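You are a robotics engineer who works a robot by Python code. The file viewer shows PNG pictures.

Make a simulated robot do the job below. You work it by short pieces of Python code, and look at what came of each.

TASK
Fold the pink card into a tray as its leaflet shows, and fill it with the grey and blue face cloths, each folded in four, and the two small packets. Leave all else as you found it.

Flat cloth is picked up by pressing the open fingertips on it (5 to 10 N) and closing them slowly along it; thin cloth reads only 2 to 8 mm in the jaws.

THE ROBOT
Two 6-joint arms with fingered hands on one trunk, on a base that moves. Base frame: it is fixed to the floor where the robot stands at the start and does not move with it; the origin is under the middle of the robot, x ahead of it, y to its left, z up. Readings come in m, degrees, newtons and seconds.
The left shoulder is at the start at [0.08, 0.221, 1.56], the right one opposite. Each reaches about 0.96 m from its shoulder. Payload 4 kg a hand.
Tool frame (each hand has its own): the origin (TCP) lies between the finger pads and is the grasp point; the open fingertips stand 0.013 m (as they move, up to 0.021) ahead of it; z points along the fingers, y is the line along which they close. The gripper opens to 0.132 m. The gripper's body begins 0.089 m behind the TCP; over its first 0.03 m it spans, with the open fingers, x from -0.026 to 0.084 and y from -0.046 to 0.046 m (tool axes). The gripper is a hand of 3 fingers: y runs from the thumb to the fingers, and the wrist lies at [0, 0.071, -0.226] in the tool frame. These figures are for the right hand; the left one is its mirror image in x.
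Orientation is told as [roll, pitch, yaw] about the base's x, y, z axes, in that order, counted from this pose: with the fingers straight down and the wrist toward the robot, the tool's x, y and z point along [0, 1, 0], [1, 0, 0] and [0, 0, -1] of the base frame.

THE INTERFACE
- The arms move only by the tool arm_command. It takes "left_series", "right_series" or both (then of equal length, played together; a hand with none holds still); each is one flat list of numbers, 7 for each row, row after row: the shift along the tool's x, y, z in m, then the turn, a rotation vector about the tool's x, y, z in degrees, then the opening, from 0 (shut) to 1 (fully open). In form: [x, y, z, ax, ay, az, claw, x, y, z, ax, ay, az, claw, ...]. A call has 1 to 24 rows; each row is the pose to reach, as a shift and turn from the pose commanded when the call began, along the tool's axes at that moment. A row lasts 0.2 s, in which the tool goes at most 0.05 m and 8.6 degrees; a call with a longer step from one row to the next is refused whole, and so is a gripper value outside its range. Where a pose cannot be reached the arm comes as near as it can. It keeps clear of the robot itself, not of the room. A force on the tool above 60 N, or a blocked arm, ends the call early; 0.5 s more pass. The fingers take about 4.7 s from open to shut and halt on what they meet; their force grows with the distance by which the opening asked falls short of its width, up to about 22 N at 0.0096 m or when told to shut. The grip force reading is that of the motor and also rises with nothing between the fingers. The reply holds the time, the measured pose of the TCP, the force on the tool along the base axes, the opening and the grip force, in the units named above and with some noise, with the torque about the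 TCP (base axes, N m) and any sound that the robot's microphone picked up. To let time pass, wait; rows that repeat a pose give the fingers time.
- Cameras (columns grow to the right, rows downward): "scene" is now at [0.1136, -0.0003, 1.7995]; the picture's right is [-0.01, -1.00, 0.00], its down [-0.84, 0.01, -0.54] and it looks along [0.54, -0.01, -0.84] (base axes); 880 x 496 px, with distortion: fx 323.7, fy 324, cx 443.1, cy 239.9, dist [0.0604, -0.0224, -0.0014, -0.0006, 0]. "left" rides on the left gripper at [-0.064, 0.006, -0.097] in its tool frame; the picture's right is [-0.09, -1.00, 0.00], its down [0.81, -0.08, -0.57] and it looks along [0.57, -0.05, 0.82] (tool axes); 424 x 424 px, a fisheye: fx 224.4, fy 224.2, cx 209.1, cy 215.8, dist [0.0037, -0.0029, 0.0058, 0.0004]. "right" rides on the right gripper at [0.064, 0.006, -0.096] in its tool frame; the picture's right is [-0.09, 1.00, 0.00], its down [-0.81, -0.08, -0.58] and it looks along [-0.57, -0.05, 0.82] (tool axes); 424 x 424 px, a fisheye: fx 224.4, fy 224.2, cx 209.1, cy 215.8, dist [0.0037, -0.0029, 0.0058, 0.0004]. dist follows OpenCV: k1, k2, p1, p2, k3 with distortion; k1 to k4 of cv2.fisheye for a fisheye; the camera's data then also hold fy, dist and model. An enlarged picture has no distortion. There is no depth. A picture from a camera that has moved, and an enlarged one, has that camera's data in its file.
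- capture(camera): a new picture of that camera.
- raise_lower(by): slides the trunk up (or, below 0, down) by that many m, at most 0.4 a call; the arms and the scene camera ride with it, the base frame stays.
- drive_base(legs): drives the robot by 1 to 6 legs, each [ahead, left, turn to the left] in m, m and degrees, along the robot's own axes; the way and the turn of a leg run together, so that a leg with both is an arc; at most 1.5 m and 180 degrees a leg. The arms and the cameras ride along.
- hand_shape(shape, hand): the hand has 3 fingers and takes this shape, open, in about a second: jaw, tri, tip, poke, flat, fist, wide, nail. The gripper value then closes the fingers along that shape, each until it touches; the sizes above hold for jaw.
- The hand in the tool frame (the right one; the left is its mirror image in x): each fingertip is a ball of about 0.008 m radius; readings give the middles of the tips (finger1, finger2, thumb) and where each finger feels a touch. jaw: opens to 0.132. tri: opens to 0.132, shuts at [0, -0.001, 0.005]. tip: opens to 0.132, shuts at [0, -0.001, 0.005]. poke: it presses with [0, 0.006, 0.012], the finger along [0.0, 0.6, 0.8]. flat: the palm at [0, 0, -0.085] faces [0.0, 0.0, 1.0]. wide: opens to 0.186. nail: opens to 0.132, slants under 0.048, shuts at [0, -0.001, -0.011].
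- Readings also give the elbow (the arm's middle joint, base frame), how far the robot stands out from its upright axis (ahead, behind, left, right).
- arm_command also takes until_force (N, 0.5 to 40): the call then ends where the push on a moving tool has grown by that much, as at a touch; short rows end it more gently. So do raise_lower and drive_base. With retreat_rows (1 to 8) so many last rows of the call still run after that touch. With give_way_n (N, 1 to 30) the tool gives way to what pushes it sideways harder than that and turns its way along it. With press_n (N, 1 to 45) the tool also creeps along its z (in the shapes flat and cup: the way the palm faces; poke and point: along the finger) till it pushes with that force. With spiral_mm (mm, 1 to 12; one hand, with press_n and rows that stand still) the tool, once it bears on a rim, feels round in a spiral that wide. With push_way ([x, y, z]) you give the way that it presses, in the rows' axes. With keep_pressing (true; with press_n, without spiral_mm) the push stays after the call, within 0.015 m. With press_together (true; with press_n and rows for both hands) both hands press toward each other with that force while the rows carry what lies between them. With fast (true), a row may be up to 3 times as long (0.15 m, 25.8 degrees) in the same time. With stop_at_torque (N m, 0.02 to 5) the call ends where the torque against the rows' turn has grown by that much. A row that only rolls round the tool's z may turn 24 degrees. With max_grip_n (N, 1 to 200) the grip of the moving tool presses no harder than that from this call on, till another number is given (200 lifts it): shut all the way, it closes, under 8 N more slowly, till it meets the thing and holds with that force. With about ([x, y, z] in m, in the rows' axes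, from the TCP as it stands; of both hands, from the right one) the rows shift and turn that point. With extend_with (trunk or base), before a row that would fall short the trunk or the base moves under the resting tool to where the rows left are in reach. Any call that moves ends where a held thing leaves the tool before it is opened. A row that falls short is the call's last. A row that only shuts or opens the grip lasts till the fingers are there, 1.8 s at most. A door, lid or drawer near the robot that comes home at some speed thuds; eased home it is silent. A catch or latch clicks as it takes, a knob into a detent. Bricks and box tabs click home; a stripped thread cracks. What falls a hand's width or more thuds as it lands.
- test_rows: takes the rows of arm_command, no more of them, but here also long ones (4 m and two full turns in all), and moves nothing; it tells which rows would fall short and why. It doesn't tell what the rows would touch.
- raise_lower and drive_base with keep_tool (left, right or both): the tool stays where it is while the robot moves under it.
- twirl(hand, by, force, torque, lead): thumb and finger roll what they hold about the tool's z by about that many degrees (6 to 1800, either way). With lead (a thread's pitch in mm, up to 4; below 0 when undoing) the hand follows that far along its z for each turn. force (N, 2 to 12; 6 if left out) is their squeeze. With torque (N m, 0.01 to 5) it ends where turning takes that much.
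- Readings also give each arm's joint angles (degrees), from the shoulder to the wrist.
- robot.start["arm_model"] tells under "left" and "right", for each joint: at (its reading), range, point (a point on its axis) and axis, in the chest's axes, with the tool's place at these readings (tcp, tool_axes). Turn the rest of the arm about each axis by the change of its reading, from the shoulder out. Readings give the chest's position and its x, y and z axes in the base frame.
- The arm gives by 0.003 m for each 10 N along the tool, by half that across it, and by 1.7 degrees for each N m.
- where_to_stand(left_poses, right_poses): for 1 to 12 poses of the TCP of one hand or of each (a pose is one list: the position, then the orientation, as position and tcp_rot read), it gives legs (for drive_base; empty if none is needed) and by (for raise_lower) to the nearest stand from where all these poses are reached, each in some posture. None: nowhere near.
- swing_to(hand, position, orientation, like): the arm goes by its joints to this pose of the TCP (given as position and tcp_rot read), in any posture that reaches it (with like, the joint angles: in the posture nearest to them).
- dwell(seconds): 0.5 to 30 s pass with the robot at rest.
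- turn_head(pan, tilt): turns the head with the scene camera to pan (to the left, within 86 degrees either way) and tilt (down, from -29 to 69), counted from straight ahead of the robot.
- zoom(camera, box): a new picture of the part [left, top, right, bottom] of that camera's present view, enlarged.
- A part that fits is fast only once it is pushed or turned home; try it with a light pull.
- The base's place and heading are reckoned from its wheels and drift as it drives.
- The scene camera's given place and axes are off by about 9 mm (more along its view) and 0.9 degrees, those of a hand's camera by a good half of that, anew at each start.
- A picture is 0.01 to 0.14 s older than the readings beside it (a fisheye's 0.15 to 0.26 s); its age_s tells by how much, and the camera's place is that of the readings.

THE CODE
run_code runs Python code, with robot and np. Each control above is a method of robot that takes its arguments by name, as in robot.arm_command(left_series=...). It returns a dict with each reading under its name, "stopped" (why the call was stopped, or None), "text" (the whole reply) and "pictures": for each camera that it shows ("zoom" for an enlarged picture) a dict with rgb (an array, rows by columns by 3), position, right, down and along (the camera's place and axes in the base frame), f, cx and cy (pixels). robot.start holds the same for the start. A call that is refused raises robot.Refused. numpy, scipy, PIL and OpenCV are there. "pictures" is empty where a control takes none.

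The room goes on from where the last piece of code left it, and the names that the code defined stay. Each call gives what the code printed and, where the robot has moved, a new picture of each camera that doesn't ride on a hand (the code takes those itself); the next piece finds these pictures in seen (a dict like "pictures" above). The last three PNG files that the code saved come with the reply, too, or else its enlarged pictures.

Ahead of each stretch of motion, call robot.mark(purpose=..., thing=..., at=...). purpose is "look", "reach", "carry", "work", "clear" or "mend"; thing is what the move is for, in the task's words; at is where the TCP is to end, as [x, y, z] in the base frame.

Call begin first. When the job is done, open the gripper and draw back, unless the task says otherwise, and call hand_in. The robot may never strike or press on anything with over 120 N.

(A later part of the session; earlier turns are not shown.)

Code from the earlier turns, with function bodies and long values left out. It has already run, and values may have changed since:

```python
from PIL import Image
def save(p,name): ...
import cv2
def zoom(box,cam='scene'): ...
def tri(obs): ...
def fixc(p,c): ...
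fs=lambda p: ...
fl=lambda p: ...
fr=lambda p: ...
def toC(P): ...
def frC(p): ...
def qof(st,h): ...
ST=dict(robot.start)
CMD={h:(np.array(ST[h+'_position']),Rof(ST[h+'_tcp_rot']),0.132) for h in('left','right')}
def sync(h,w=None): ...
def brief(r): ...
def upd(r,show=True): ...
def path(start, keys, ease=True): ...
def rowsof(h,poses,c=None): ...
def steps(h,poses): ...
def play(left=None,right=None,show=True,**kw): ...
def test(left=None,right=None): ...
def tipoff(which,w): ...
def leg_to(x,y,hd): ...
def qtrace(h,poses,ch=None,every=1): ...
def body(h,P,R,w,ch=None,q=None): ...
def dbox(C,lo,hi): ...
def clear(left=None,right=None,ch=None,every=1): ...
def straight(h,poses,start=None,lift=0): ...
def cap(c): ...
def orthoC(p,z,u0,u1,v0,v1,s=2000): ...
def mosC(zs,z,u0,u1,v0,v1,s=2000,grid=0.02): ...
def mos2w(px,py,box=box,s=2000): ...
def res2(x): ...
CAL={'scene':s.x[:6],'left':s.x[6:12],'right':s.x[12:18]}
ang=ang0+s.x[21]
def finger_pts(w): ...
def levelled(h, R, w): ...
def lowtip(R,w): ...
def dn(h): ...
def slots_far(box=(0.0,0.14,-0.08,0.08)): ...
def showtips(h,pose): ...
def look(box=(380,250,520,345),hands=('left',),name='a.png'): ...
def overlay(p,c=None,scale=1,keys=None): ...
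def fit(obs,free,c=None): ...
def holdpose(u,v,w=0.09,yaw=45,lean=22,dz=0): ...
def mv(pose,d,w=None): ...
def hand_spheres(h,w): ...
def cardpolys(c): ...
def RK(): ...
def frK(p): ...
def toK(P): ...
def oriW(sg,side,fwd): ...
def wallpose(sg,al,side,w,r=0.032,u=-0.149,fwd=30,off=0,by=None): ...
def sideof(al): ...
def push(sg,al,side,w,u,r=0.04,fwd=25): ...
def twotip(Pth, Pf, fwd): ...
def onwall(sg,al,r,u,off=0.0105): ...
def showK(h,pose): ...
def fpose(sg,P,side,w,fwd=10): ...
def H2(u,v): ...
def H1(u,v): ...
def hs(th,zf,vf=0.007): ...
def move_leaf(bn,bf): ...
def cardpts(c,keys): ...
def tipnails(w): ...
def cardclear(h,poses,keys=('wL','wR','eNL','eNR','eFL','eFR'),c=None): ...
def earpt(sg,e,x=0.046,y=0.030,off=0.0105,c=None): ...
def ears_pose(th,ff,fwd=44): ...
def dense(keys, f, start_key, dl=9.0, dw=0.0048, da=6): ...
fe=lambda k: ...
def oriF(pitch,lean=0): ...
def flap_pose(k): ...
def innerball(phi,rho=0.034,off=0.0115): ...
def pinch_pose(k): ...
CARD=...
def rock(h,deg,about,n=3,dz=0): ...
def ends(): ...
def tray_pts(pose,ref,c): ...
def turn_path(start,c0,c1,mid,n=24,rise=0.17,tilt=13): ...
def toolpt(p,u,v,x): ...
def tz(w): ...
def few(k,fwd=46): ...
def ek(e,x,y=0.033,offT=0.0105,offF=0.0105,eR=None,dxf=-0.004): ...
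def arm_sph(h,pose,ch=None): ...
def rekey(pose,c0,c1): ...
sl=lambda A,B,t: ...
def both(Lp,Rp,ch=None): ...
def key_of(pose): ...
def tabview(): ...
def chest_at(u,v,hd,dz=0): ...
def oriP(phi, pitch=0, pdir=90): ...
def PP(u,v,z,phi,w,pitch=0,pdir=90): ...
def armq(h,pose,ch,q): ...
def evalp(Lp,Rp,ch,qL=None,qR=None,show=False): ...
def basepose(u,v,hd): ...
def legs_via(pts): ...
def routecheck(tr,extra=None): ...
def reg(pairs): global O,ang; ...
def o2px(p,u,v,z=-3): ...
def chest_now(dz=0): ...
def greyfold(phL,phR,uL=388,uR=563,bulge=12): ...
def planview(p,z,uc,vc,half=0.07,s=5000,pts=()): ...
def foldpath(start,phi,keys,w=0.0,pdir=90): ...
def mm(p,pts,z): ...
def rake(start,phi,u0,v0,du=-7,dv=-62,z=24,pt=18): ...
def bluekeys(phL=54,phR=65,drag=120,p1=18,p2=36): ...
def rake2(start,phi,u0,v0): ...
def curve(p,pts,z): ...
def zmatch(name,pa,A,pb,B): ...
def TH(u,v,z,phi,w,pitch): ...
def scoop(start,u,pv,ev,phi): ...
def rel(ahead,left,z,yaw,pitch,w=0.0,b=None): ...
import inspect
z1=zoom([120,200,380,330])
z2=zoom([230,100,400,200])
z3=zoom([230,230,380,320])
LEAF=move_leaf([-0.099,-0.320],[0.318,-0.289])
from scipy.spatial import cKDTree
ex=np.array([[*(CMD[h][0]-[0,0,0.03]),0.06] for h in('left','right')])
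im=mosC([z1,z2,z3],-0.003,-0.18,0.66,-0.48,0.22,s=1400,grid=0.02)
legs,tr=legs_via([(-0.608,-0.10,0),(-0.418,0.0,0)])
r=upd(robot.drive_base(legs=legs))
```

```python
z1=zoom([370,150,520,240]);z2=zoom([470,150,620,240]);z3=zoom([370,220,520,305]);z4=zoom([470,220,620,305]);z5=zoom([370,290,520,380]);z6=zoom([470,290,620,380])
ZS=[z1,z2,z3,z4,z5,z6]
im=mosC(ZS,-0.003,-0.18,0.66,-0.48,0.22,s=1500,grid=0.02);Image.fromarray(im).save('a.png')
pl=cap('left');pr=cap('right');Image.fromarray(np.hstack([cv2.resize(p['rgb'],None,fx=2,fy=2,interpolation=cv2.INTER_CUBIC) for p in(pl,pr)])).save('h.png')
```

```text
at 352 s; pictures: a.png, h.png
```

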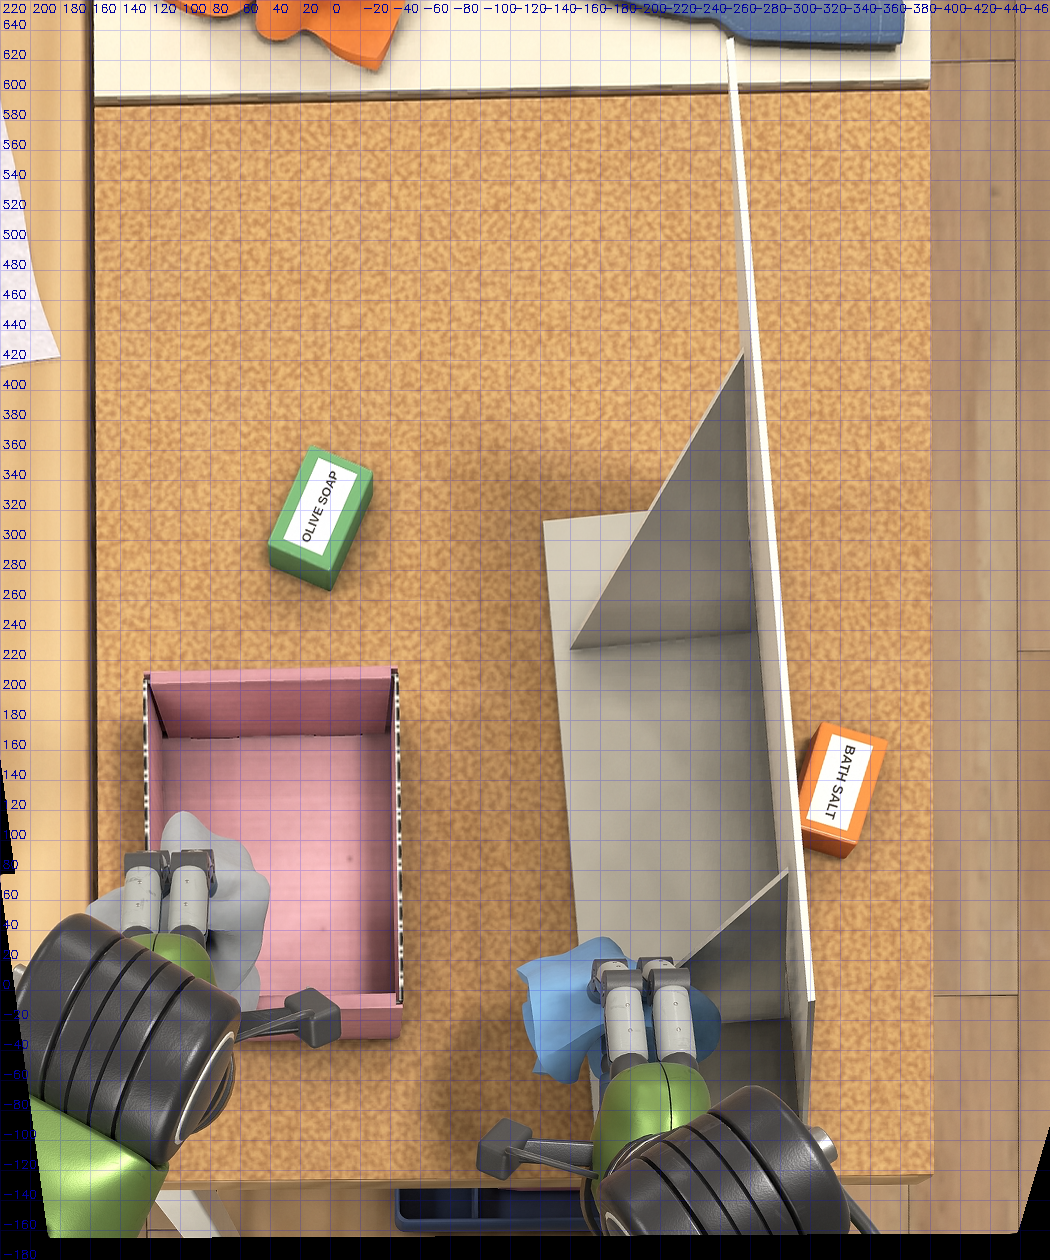

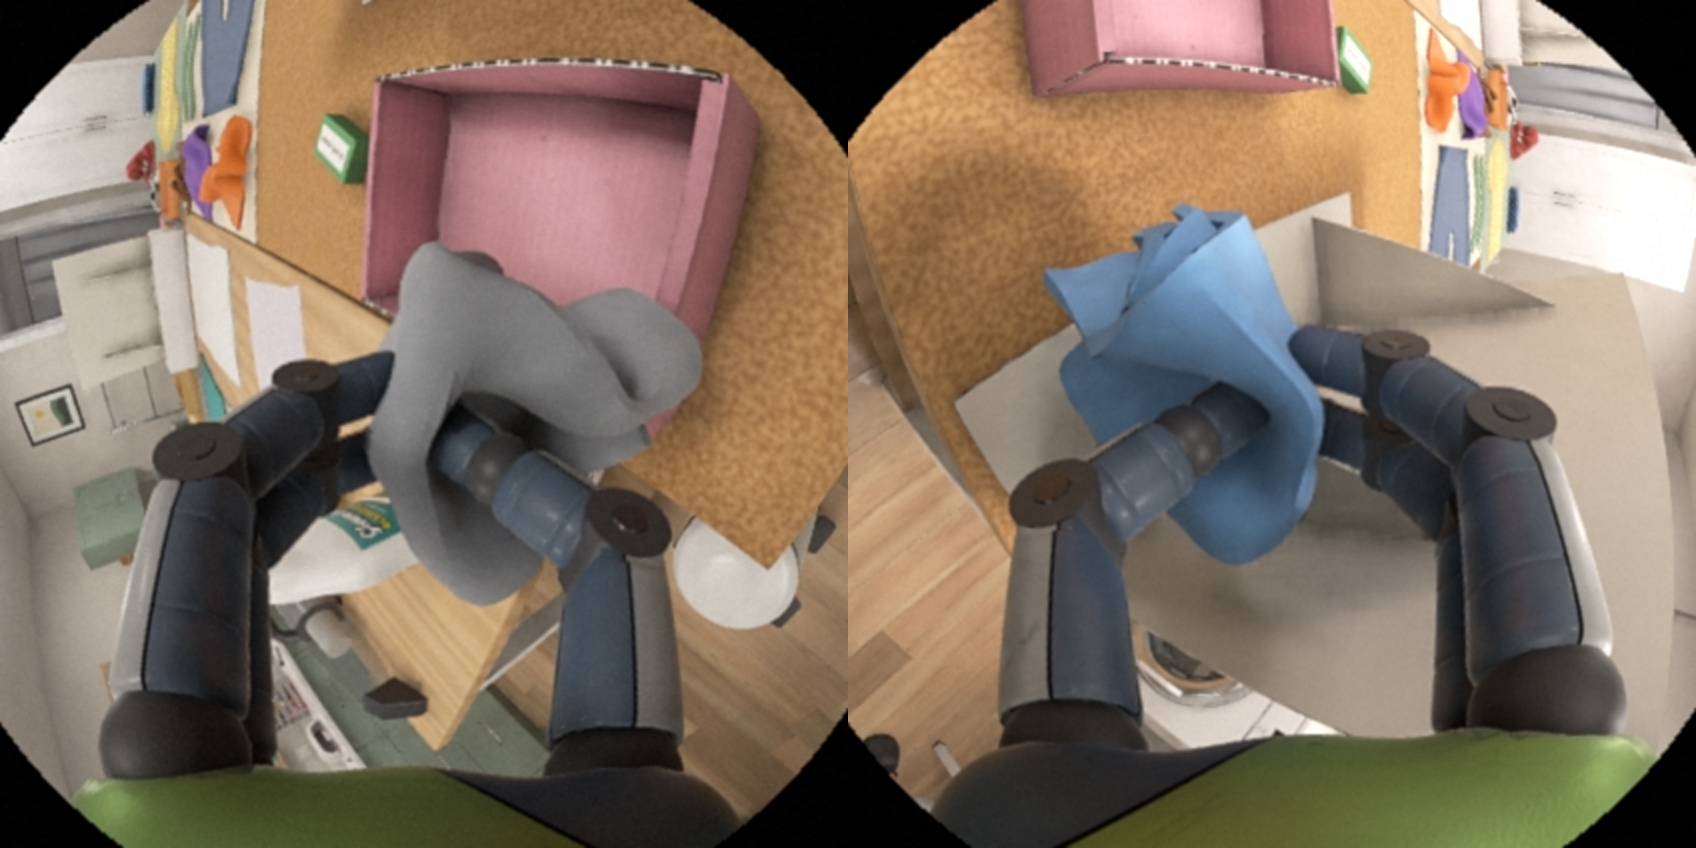

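```python
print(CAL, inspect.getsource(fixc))
im=mosC([fs(z) for z in ZS],-0.003,-0.18,0.66,-0.48,0.22,s=1500,grid=0.02);Image.fromarray(im).save('a.png')
im=mosC([fl(pl)],0.060,-0.08,0.22,-0.10,0.16,s=3000,grid=0.02);im2=mosC([fs(z) for z in ZS],0.060,-0.08,0.22,-0.10,0.16,s=3000,grid=0.02)
Image.fromarray(np.hstack([im,im2])).save('b.png')
```

```text
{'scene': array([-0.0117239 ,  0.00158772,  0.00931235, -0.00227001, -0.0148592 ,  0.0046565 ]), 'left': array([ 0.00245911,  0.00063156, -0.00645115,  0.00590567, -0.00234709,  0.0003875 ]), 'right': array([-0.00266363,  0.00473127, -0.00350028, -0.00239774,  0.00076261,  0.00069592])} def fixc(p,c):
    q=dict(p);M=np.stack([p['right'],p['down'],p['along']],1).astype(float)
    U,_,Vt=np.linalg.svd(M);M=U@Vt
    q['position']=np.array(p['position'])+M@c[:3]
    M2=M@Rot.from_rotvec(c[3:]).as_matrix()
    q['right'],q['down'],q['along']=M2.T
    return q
at 352 s; pictures: a.png, b.png
```

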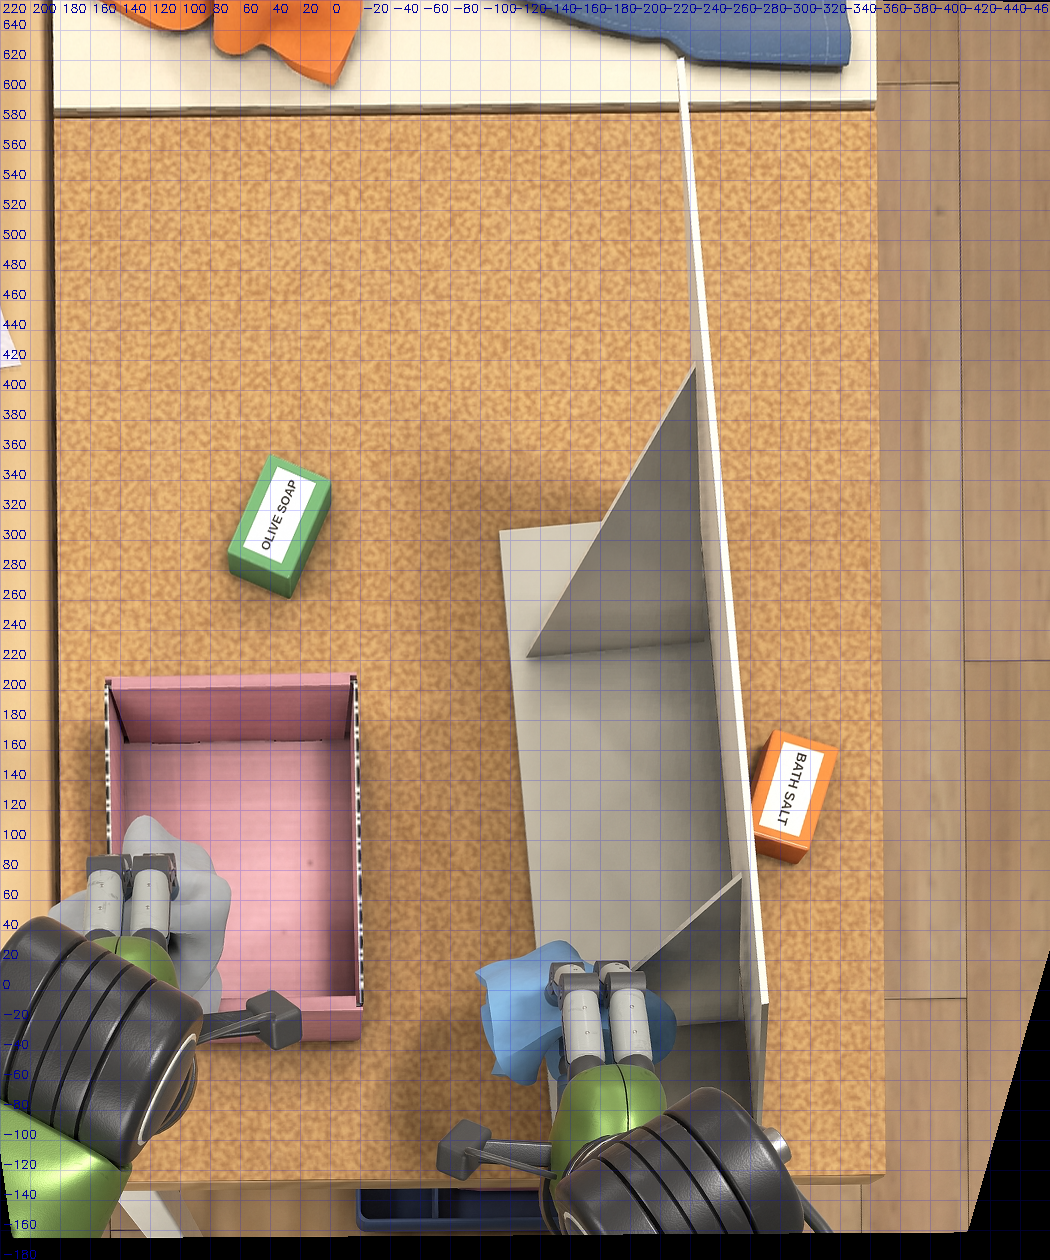

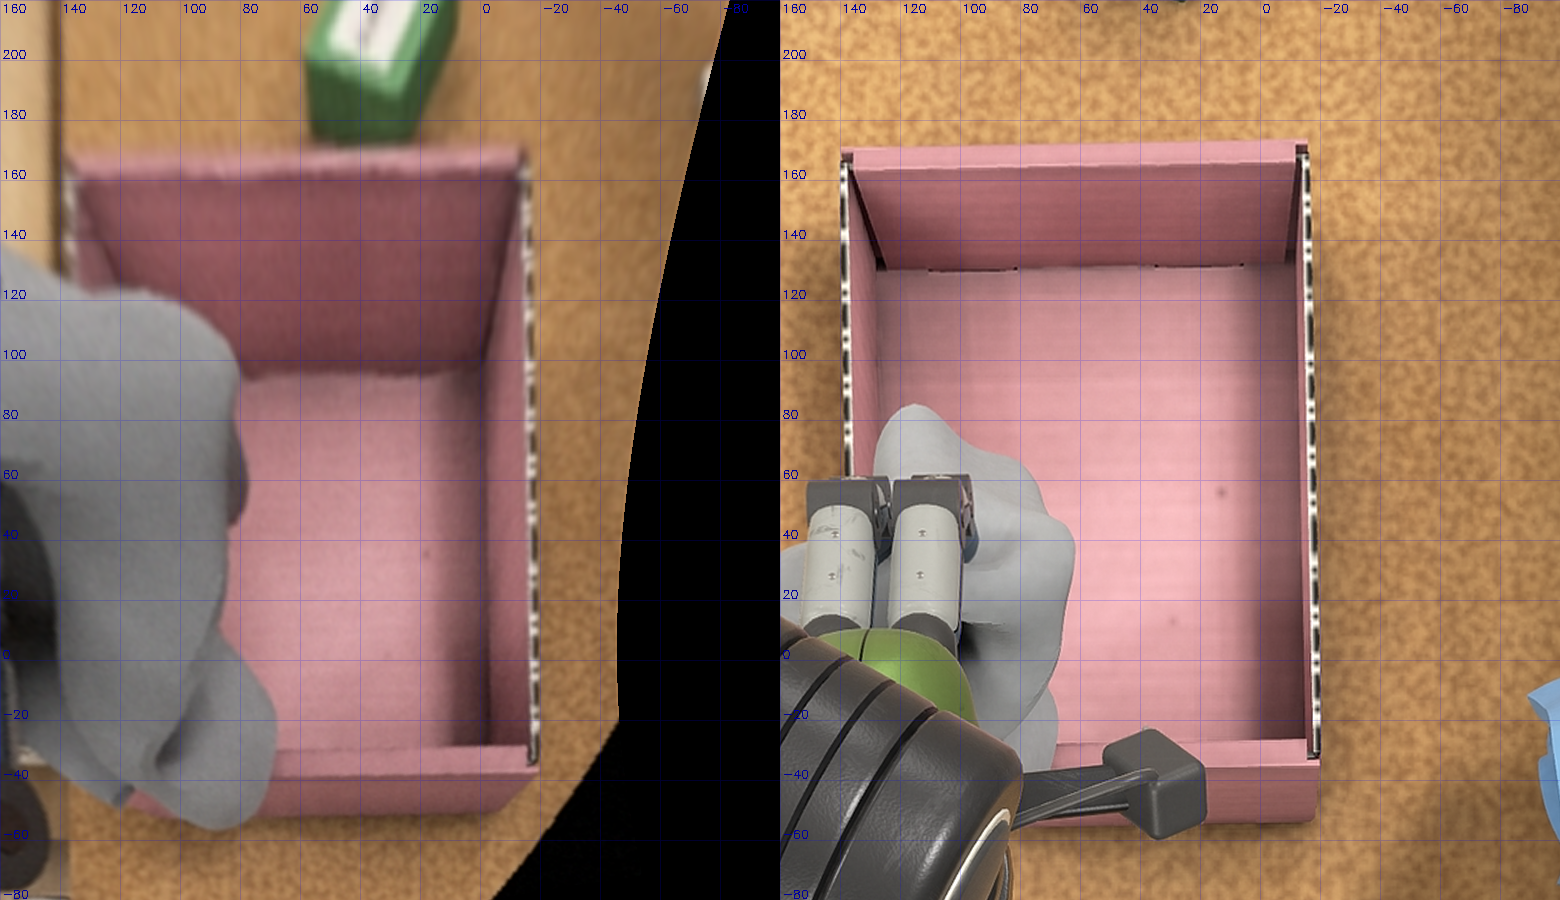

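```python
reg([((590,143),(581.3,184.7)),((590,-403),(586,-364.7)),((-121,-405),(-124,-370))])
print(toC([*ST['robot x, y, heading'][:2],0]),ST['robot x, y, heading'][2]-ang)
for h in('left','right'): sync(h,0.0);print((toC(CMD[h][0])*1000).round(1))
ZS=[fs(z) for z in ZS]
im=mosC(ZS,-0.003,-0.14,0.40,-0.42,0.16,s=2000,grid=0.02);Image.fromarray(im).save('a.png')
im2=mosC(ZS,0.060,-0.08,0.22,-0.10,0.16,s=3000,grid=0.02)
Image.fromarray(im2).save('b.png')
zl=zoom([180,100,390,310],'left');save(zl,'c.png')
```

```text
turn 0.46 shift [-7.  35.5] res [[0.6, -1.5], [0.2, 1.9], [-0.8, -0.4]]
[-0.42169787 -0.03893777 -0.843     ] 0.4279120640148122
[ -4.7  67.4 152.8]
[ -62.4 -168.2  153. ]
at 352 s; pictures: a.png, b.png, c.png
```

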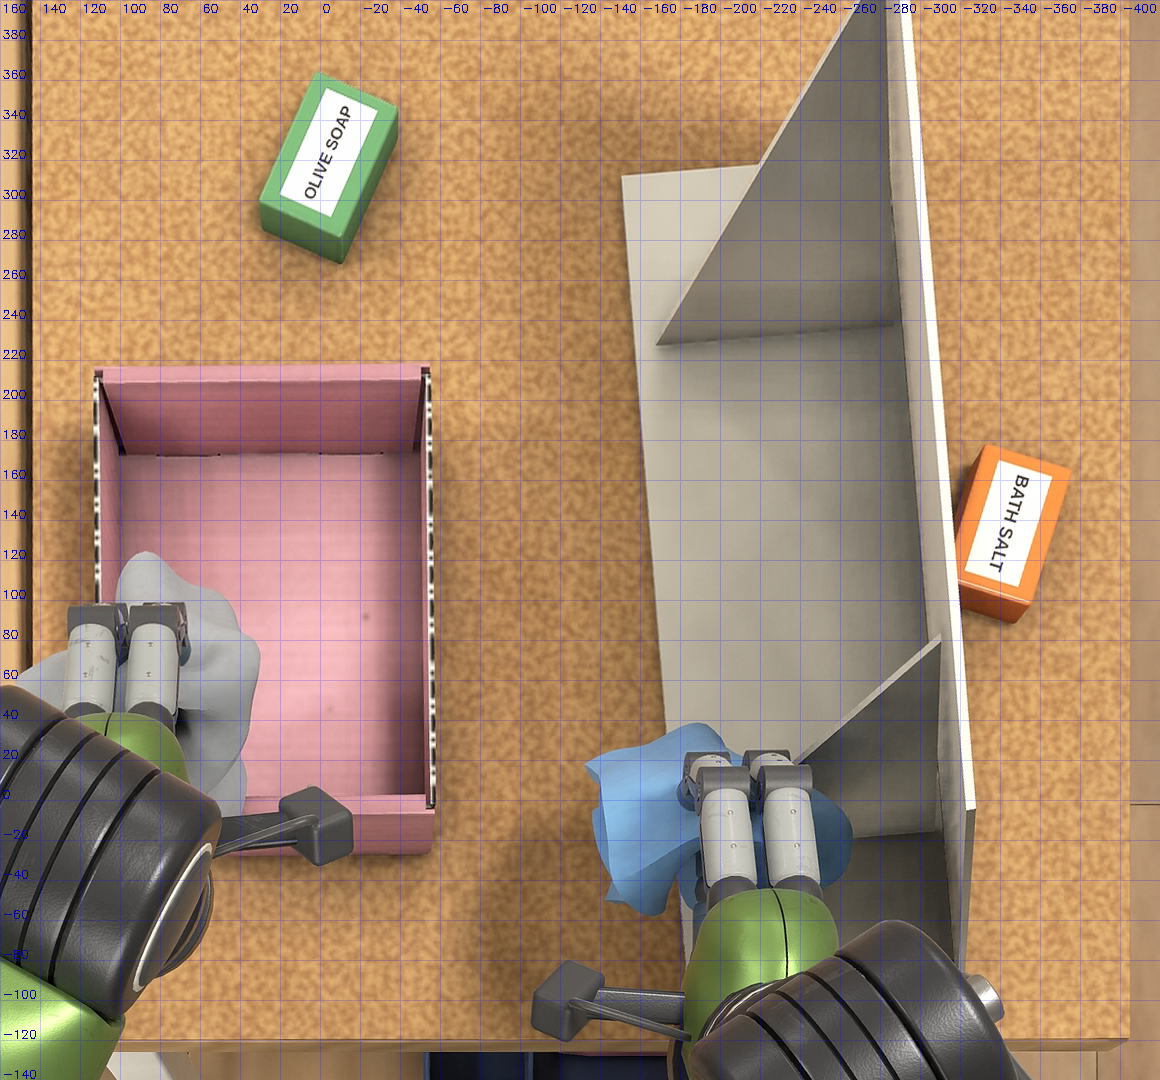

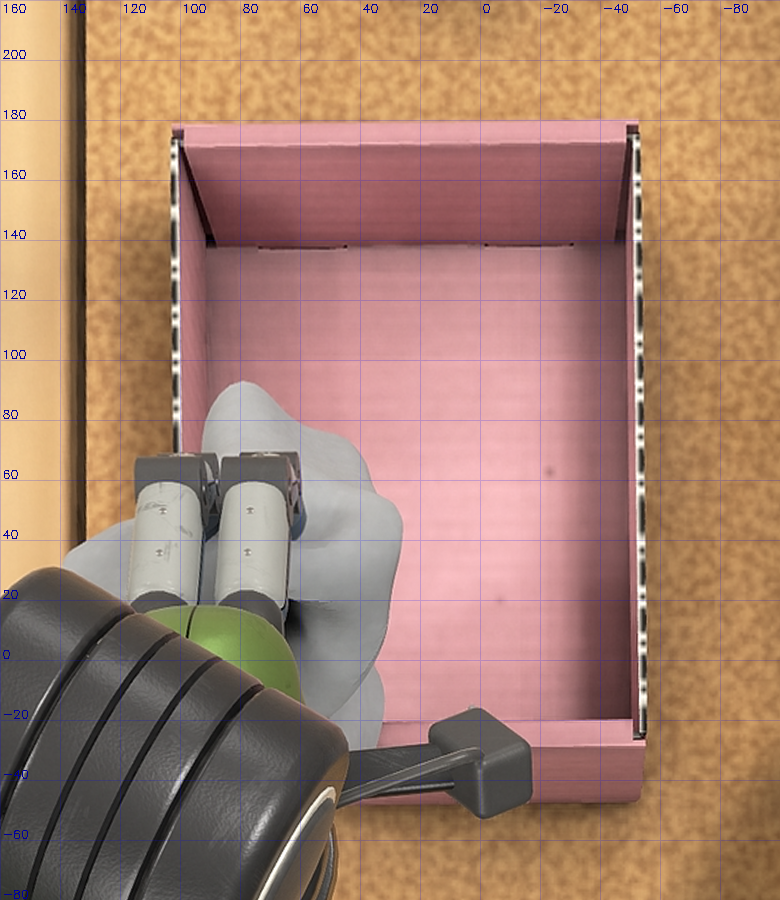

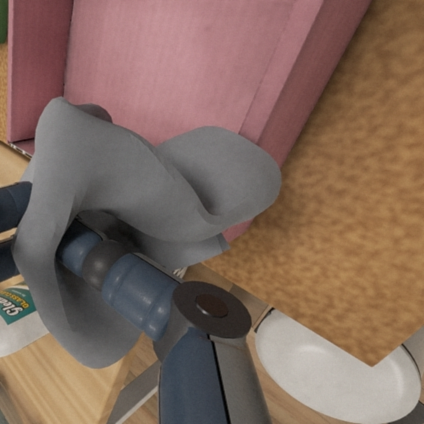

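```python
print(CARD)
CARD['u']=0.0757;CARD['v']=0.0245
LEAF=move_leaf([-0.099,-0.320],[0.318,-0.289]);TL=cKDTree(LEAF)
print(list(cardpolys(CARD).keys()))
KEYS=tuple(k for k in cardpolys(CARD).keys())
Lp=path(CMD['left'],[(*PP(95,40,180,0,0,41,0),4),(*PP(200,24,168,0,0,30,0),4),(*PP(212,24,126,0,0,28,0),3),(*PP(168,24,104,0,0,35,0),3),(*PP(128,24,80,0,0,42,0),4)])
L2=path(Lp[-1],[(*PP(106,24,54,0,0,44,0),3),(*PP(90,24,30,0,0,44,0),3)])
print(steps('left',Lp))
o=evalp(Lp+L2,[CMD['right']]*(len(Lp)+len(L2)),chest_now(),qof(ST,'left'),qof(ST,'right'),True)
cardclear('left',Lp+L2,KEYS);cardclear('left',Lp+L2,[k for k in KEYS if k not in('floor','base','B')])
test(Lp+L2)
Image.fromarray(overlay(ZS[2],scale=1)).save('a.png')
```

```text
{'u': np.float64(0.07390136635500744), 'v': np.float64(0.022762699705139455), 'yaw': np.float64(0.6507593385331276), 'wL': np.float64(92.10697439512477), 'wR': np.float64(91.66089455513377), 'eNL': 90, 'eNR': 90, 'eFL': 90, 'eFR': 90, 'oN': 90, 'sN': 90, 'iN': 90, 'oF': 90, 'sF': 90, 'iF': 90}
['base', 'wL', 'eFL', 'eNL', 'wR', 'eFR', 'eNR', 'oF', 'sF', 'iF', 'oN', 'sN', 'iN', 'slots']
(np.float64(0.03485976919835371), np.float64(2.979827578110345))
leafL leafR arms eL eR | L q3 q4 q5 q6 | R q3 q4 q5 q6
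[[ 205   52   83    0    0  130   -5 -103   27  137   -8  -90   32]
 [ 192   52  101    0    0  127   -4 -110   25  137   -8  -90   32]
 [ 181   52  123    0    0  124   -2 -115   24  137   -8  -90   32]
 [ 172   52  136    7    0  119   -1 -116   23  137   -8  -90   32]
 [ 163   52  152   14    0  113    0 -116   22  137   -8  -90   32]
 [ 155   52  150   18    0  106    1 -116   21  137   -8  -90   32]
 [ 148   52  150   19    0   97    2 -116   20  137   -8  -90   32]
 [ 145   52  151   22    0   91    3 -116   20  137   -8  -90   32]
 [ 146   52  150   17    0   87    3 -116   19  137   -8  -90   32]
 [ 149   52  149    8    0   83    4 -116   19  137   -8  -90   32]
 [ 153   52  149    1    0   80    4 -116   19  137   -8  -90   32]
 [ 158   52  149    0    0   83    3 -114   19  137   -8  -90   32]
 [ 163   52  143    0    0   89    2 -112   20  137   -8  -90   32]
 [ 167   52  138    0    0   92    2 -110   21  137   -8  -90   32]
 [ 171   52  134    0    0   95    1 -107   21  137   -8  -90   32]
 [ 174   52  130    0    0   97    0 -105   22  137   -8  -90   32]
 [ 178   52  125    0    0   98    0 -102   23  137   -8  -90   32]
 [ 179   52  123    0    0   99   -1 -101   23  137   -8  -90   32]
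 [ 182   52  121    0    0   99   -1  -99   23  137   -8  -90   32]
 [ 178   52  115    0    0   99   -1  -97   24  137   -8  -90   32]
 [ 172   52  111    0    0   99   -2  -95   25  137   -8  -90   32]
 [ 167   52  107    0    0   98   -2  -93   25  137   -8  -90   32]
 [ 163   52  104    0    0   98   -2  -92   26  137   -8  -90   32]
 [ 161   52  102    0    0   97   -2  -91   26  137   -8  -90   32]]
left card clearance [75, 90, 107, 120, 116, 104, 98, 96, 86, 70, 57, 45, 34, 28, 26, 28, 30, 32, 35, 42, 37, 27, 18, 13]
left card clearance [75, 90, 107, 120, 116, 104, 98, 96, 86, 70, 57, 45, 34, 28, 26, 28, 30, 32, 35, 42, 37, 27, 18, 13]
left [0.035 2.98 ]
left hand would fall short: row 4, 5, 6, 7, 8, 9, 10, 11 (row 4: joint 5 at its end (1 is at the shoulder); short by 0.018 m and 3.0 degrees; another posture of the arm reaches the last pose; with extend_with the robot looks for a place from which the rows are in reach)
left fingertips at the last pose, as now bent (base frame): [[0.778, 0.412, 0.882], [0.782, 0.436, 0.882], [0.765, 0.427, 0.871]]
at 352 s; pictures: scene, a.png
```

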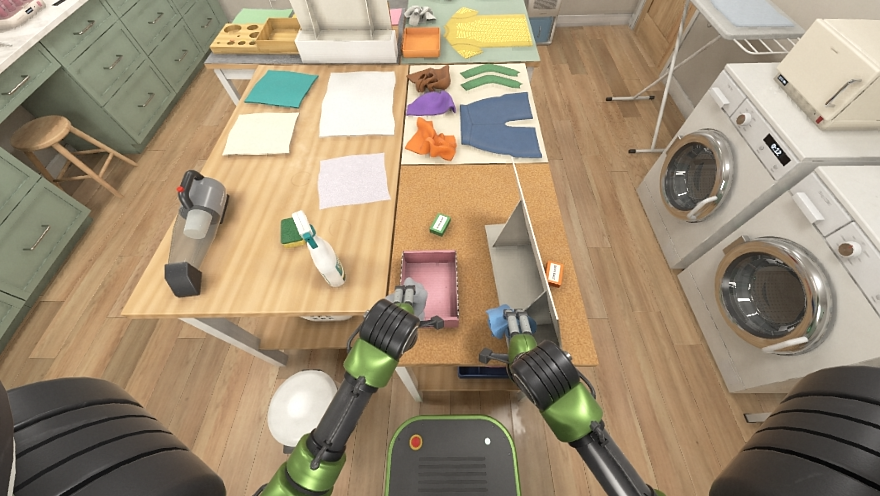

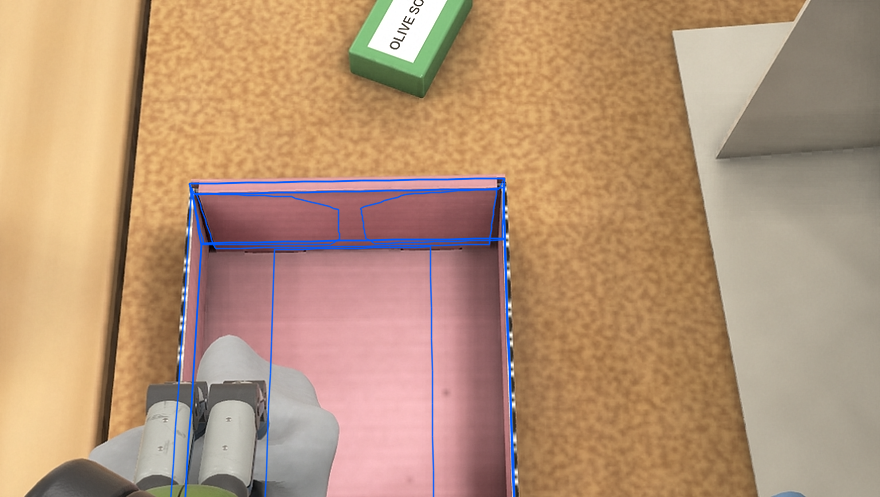

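```python
Lp=path(CMD['left'],[(*PP(95,40,176,0,0,47,0),4),(*PP(200,24,166,0,0,37,0),4),(*PP(213,24,126,0,0,32,0),3),(*PP(168,24,104,0,0,37,0),3),(*PP(130,24,80,0,0,44,0),4)])
o=evalp(Lp,[CMD['right']]*len(Lp),chest_now(),qof(ST,'left'),qof(ST,'right'));print(o[:,3].round(),o[:,7].round())
t=robot.test_rows(left_series=rowsof('left',Lp))['text'];print(t)
if 'fall short' not in t or 'no row' in t.lower() or 'none' in t.lower():
    robot.mark(purpose="carry",thing="grey face cloth",at=[float(x) for x in Lp[-1][0]])
    r=play(Lp)
    o=look((375,230,495,320),('left',))
```

```text
[0. 0. 0. 0. 0. 0. 0. 1. 0. 0. 0. 0. 0. 0. 0. 0. 0. 0.] [-101. -106. -109. -111. -114. -115. -115. -116. -116. -114. -113. -111. -110. -108. -105. -103. -100.  -98.]
left hand would fall short: row 8, 9 (row 8: joint 5 at its end (1 is at the shoulder); short by 0.018 m and 3.0 degrees; another posture of the arm reaches the last pose; with extend_with the robot looks for a place from which the rows are in reach)
left fingertips at the last pose, as now bent (base frame): [[0.817, 0.406, 0.932], [0.821, 0.429, 0.932], [0.804, 0.42, 0.921]]
at 352 s; pictures: scene
```

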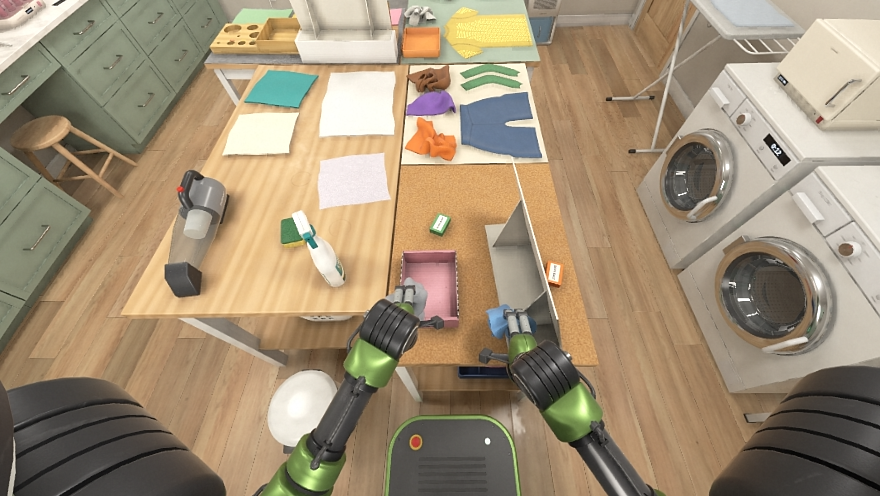

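```python
Lp=path(CMD['left'],[(*PP(95,40,176,0,0,48,0),4),(*PP(200,24,165,0,0,40,0),4),(*PP(213,24,126,0,0,35,0),3),(*PP(168,24,104,0,0,38,0),3),(*PP(130,24,80,0,0,44,0),4)])
t=robot.test_rows(left_series=rowsof('left',Lp))['text'];print(t)
if 'would fall short' not in t:
    robot.mark(purpose="carry",thing="grey face cloth",at=[float(x) for x in Lp[-1][0]])
    r=play(Lp)
    o=look((375,230,495,320),('left',))
```

```text
every row is in reach
left fingertips at the last pose, as now bent (base frame): [[0.817, 0.406, 0.932], [0.821, 0.429, 0.932], [0.804, 0.42, 0.921]]
t=356.7 stopped=None
 left C[126.1  23.1  84.7] w=0.0097 F[-0.4  0.8  1.5] g=22.1 q=[-24.   2. 100.  -2. -99.  23.]
 right C[ -63.4 -169.1  153.3] w=0.0145 F[ 1.  -0.4  0.3] g=21.8 q=[-34. -35. 138.  -8. -90.  33.]
  | left joints allow a turn about the tool's z of: [200.0, -130.0]
  | stops so far: 1
at 357 s; pictures: scene, a.png, h.png
```

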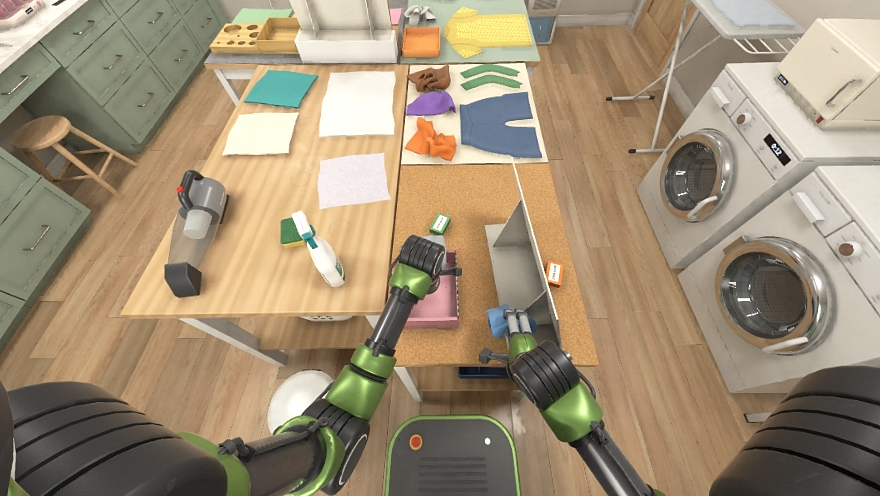

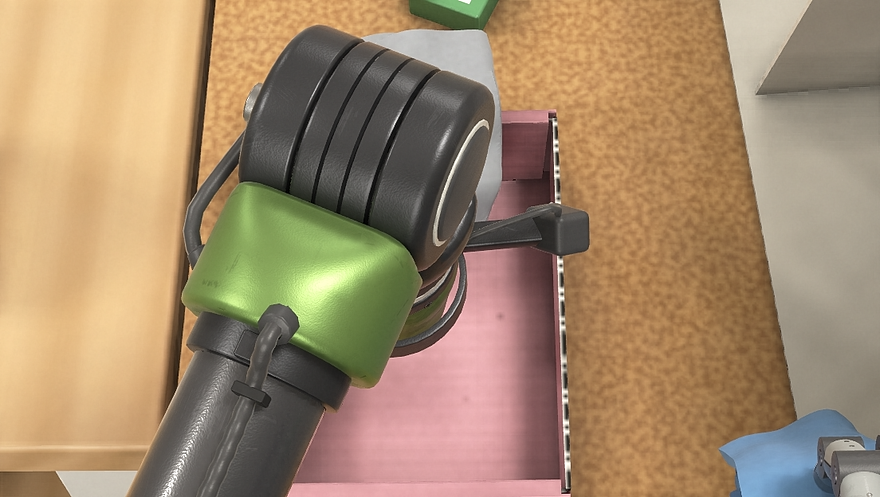

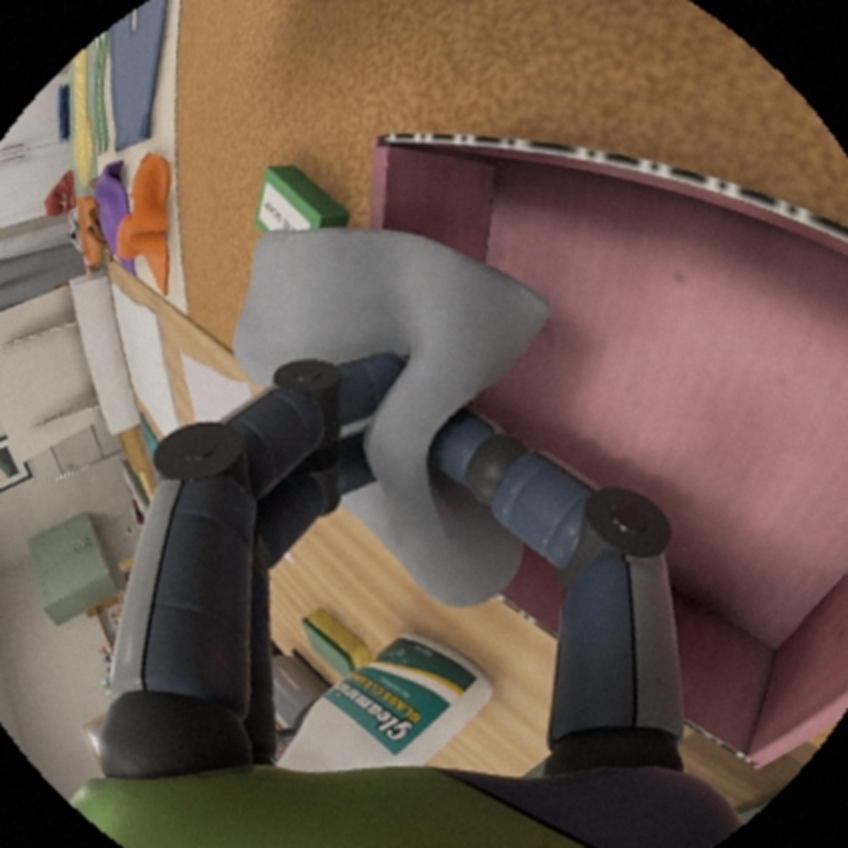

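```python
zs,pl=fs(o[0]),fl(o[1])
for nm,a,b in [('farR',(484,30),(262,233)),('nearR',(487,222),(548,305))]:
    X,e=tri([(zs,*a),(pl,b[0]/2,b[1]/2)]);print(nm,(toC(X)*1000).round(1),np.round(e,4))
pr=fr(cap('right'));zr=zoom([110,0,300,110],'right');save(zr,'a.png')
im=mosC([pl],0.070,0.06,0.26,-0.08,0.14,s=3500,grid=0.02);im2=mosC([zs],0.070,0.06,0.26,-0.08,0.14,s=3500,grid=0.02)
Image.fromarray(np.hstack([im,im2])).save('b.png')
```

```text
farR [217.2 -15.1  80.1] [0.0004 0.0004]
nearR [102.3 -17.4  77.3] [0.0028 0.0028]
at 357 s; pictures: a.png, b.png
```

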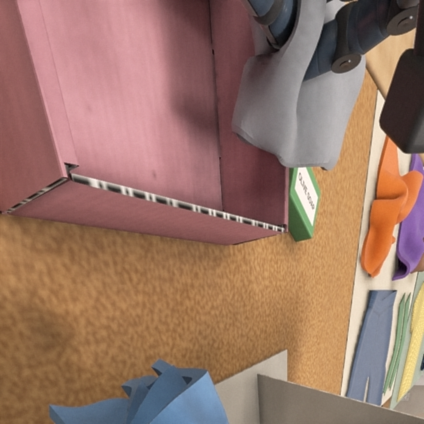

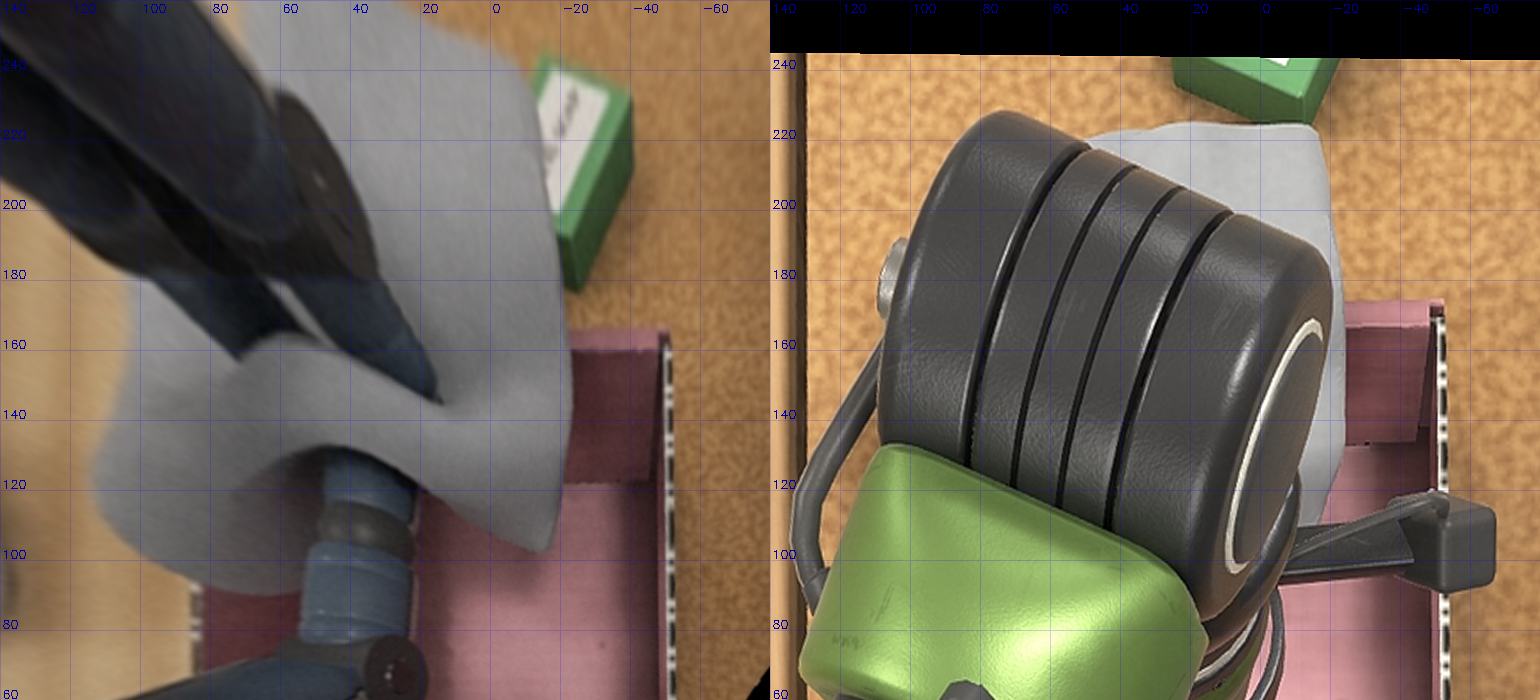

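```python
Lp=path(CMD['left'],[(*PP(103,17,66,0,0,46,0),3),(*PP(81,13,50,0,0,47,0),3),(*PP(78,12,29,0,0,46,0),3)])
c=cardclear('left',Lp,KEYS)
if min(c)>=5:
    robot.mark(purpose="carry",thing="grey face cloth",at=[float(x) for x in Lp[-1][0]])
    r=play(Lp)
    o=look((375,230,495,320),('left',))
    zr=zoom([110,0,300,110],'right');save(zr,'b.png')
```

```text
left card clearance [35, 43, 42, 31, 20, 13, 10, 6, 4]
at 357 s; pictures: none, as the robot has not moved
```

```python
Lp=path(CMD['left'],[(*PP(103,17,66,0,0,45,0),3),(*PP(81,13,50,0,0,45,0),3),(*PP(78,12,29,0,0,43,0),3)])
c=cardclear('left',Lp,KEYS);cardclear('left',Lp,('base',))
if min(c)>=5:
    robot.mark(purpose="carry",thing="grey face cloth",at=[float(x) for x in Lp[-1][0]])
    r=play(Lp)
    o=look((375,230,495,320),('left',))
    zr=zoom([110,0,300,110],'right');save(zr,'b.png')
```

```text
left card clearance [35, 43, 43, 32, 21, 15, 12, 10, 8]
left card clearance [60, 54, 49, 44, 37, 31, 24, 17, 13]
t=359.1 stopped=None
 left C[74.6 11.9 34.3] w=0.0097 F[-0.6  0.1  3. ] g=21.5 q=[-29.  -4.  99.  -2. -92.  29.]
 right C[ -63.6 -169.2  153.3] w=0.0145 F[ 0.6 -0.5  0.5] g=21.9 q=[-34. -35. 138.  -8. -90.  33.]
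  | left joints allow a turn about the tool's z of: [210.0, -130.0]
  | stops so far: 1
at 359 s; pictures: scene, a.png, h.png, b.png
```

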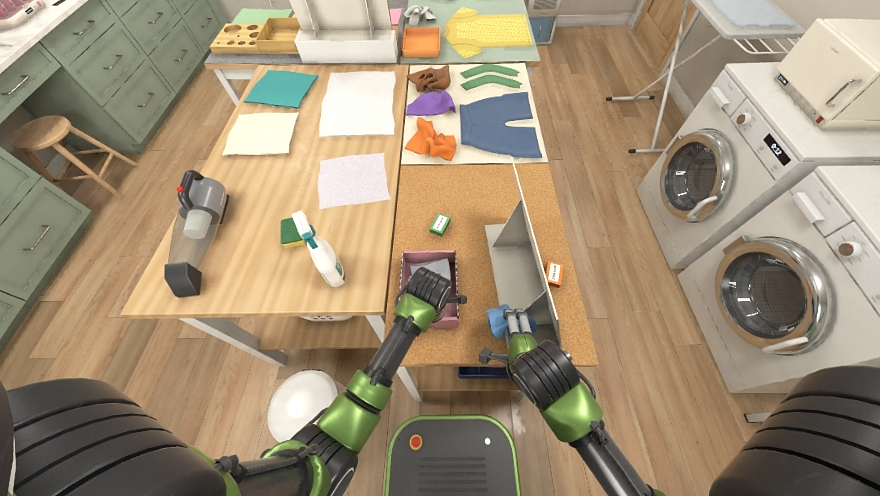

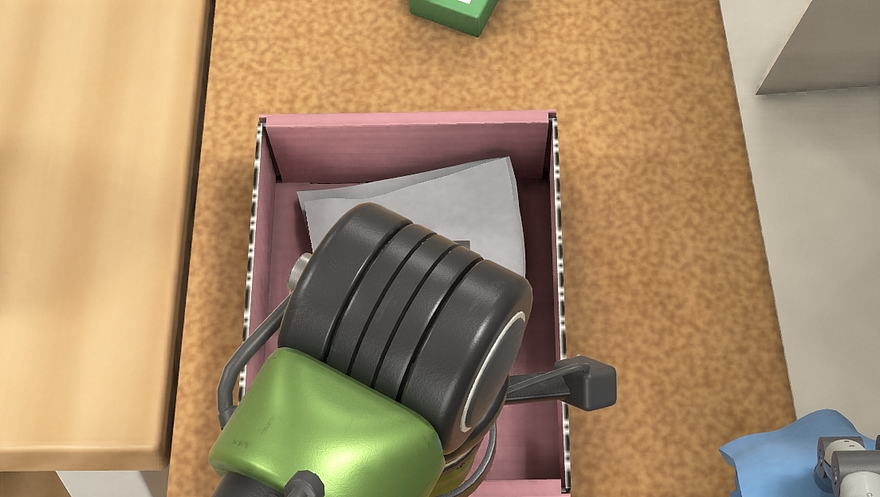

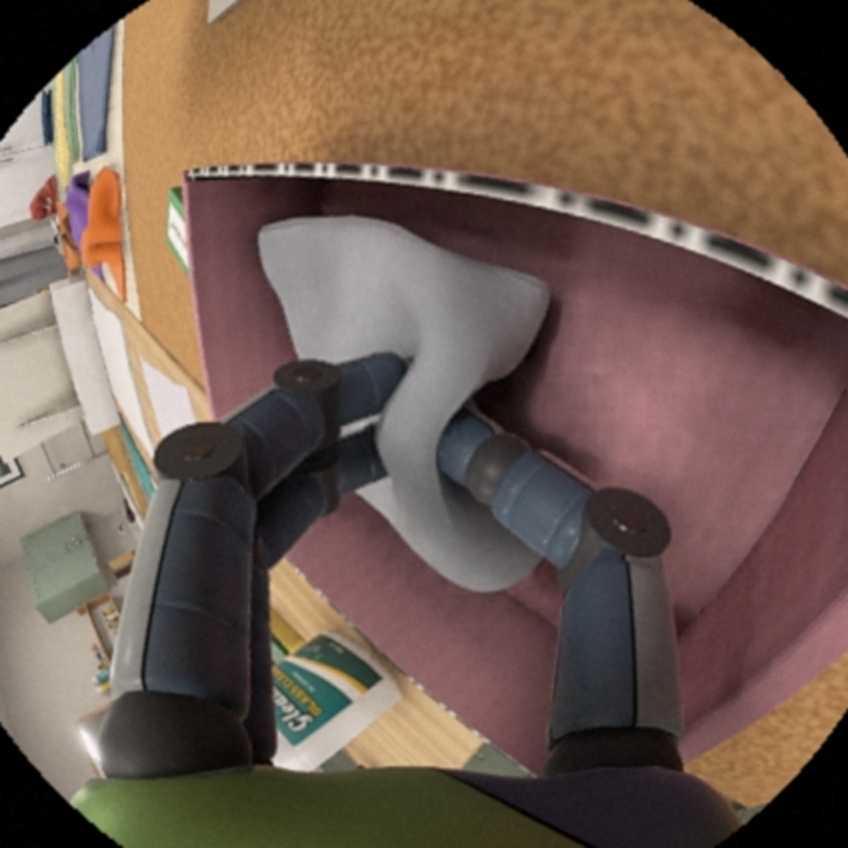

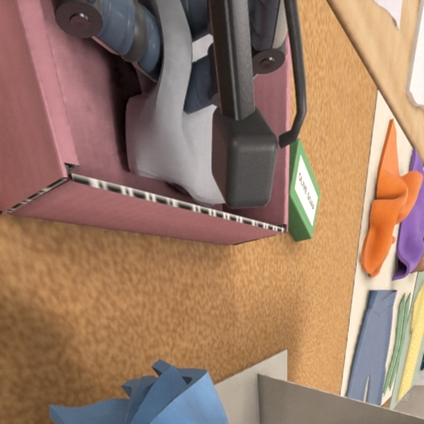

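```python
zs,pl=fs(o[0]),fl(o[1])
for nm,a,b in [('farR',(509,157),(260,232))]:
    X,e=tri([(zs,*a),(pl,b[0]/2,b[1]/2)]);print(nm,(toC(X)*1000).round(1),np.round(e,4))
print(mm(zs,[(298,192),(305,202)],15), mm(pl,[(548/2,288/2)],18))
def TH0(u,v,z,w,pitch,phi=0):
    R=oriP(phi,pitch,0);return frC([u/1000,v/1000,z/1000])-R@tipoff('thumb',w),R,w
showtips('left',(CMD['left'][0],CMD['left'][1],0.0097))
st=(CMD['left'][0],CMD['left'][1],0.0)
Lp=path(st,[(*TH0(62,12,16,0.026,40),3),(*TH0(46,12,14,0.042,33),3),(*TH0(28,12,17,0.050,27),3),(*TH0(22,14,42,0.055,30),2),(*TH0(8,40,100,0.06,42),3),(*TH0(-70,150,150,0.07,52),5)])
print(steps('left',Lp));cardclear('left',Lp,KEYS);cardclear('left',Lp,('base',))
evalp(Lp,[CMD['right']]*len(Lp),chest_now(),qof(ST,'left'),qof(ST,'right'),True)
print(robot.test_rows(left_series=rowsof('left',Lp))['text'])
```

```text
farR [170.3 -26.8  27.2] [0.0014 0.0014]
[[157.0, 85.6], [150.8, 81.5]] [[52.9, -31.0]]
[array([68., 12., 20.]), array([88., 24., 38.]), array([88., -0., 38.])]
(np.float64(0.03661069863723107), np.float64(4.19889502762432))
left card clearance [9, 9, 6, 4, 3, 2, 2, -2, -6, -5, 3, 12, 28, 41, 49, 58, 68, 84, 97]
left card clearance [12, 9, 6, 4, 5, 3, 2, 7, 4, 13, 31, 51, 74, 91, 106, 118, 128, 141, 150]
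leafL leafR arms eL eR | L q3 q4 q5 q6 | R q3 q4 q5 q6
[[ 148   52   91    0    0   97   -1  -93   28  137   -8  -90   32]
 [ 149   52   93    0    0   97   -1  -94   27  137   -8  -90   32]
 [ 149   52   95    0    0   97    0  -95   27  137   -8  -90   32]
 [ 150   52   98    0    0   96    1  -97   27  137   -8  -90   32]
 [ 151   52   98    0    0   96    2 -100   27  137   -8  -90   32]
 [ 152   52   98    0    0   96    3 -103   26  137   -8  -90   32]
 [ 153   52   97    0    0   95    4 -105   26  137   -8  -90   32]
 [ 153   52   96    0    0   95    5 -107   26  137   -8  -90   32]
 [ 154   52   95    0    0   95    6 -109   26  137   -8  -90   32]
 [ 156   52   91    0    0   98    5 -110   27  137   -8  -90   32]
 [ 162   52   89    0    0  102    5 -111   27  137   -8  -90   32]
 [ 171   52   89    0    0  108    3 -111   27  137   -8  -90   32]
 [ 181   52   94    0    0  115    1 -110   27  137   -8  -90   32]
 [ 189   52   95    0    0  120   -1 -109   26  137   -8  -90   32]
 [ 201   52   94    0    0  125   -2 -109   25  137   -8  -90   32]
 [ 220   52   99    0    0  131   -3 -108   22  137   -8  -90   32]
 [ 244   52  112    0    0  136   -3 -106   19  137   -8  -90   32]
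 [ 274   52  133    0    0  141   -3 -102   14  137   -8  -90   32]
 [ 291   52  148    0    0  143   -2  -99   10  137   -8  -90   32]]
every row is in reach
left fingertips at the last pose, as now bent (base frame): [[0.666, 0.559, 1.036], [0.671, 0.583, 1.036], [0.655, 0.573, 1.024]]
at 359 s; pictures: scene
```

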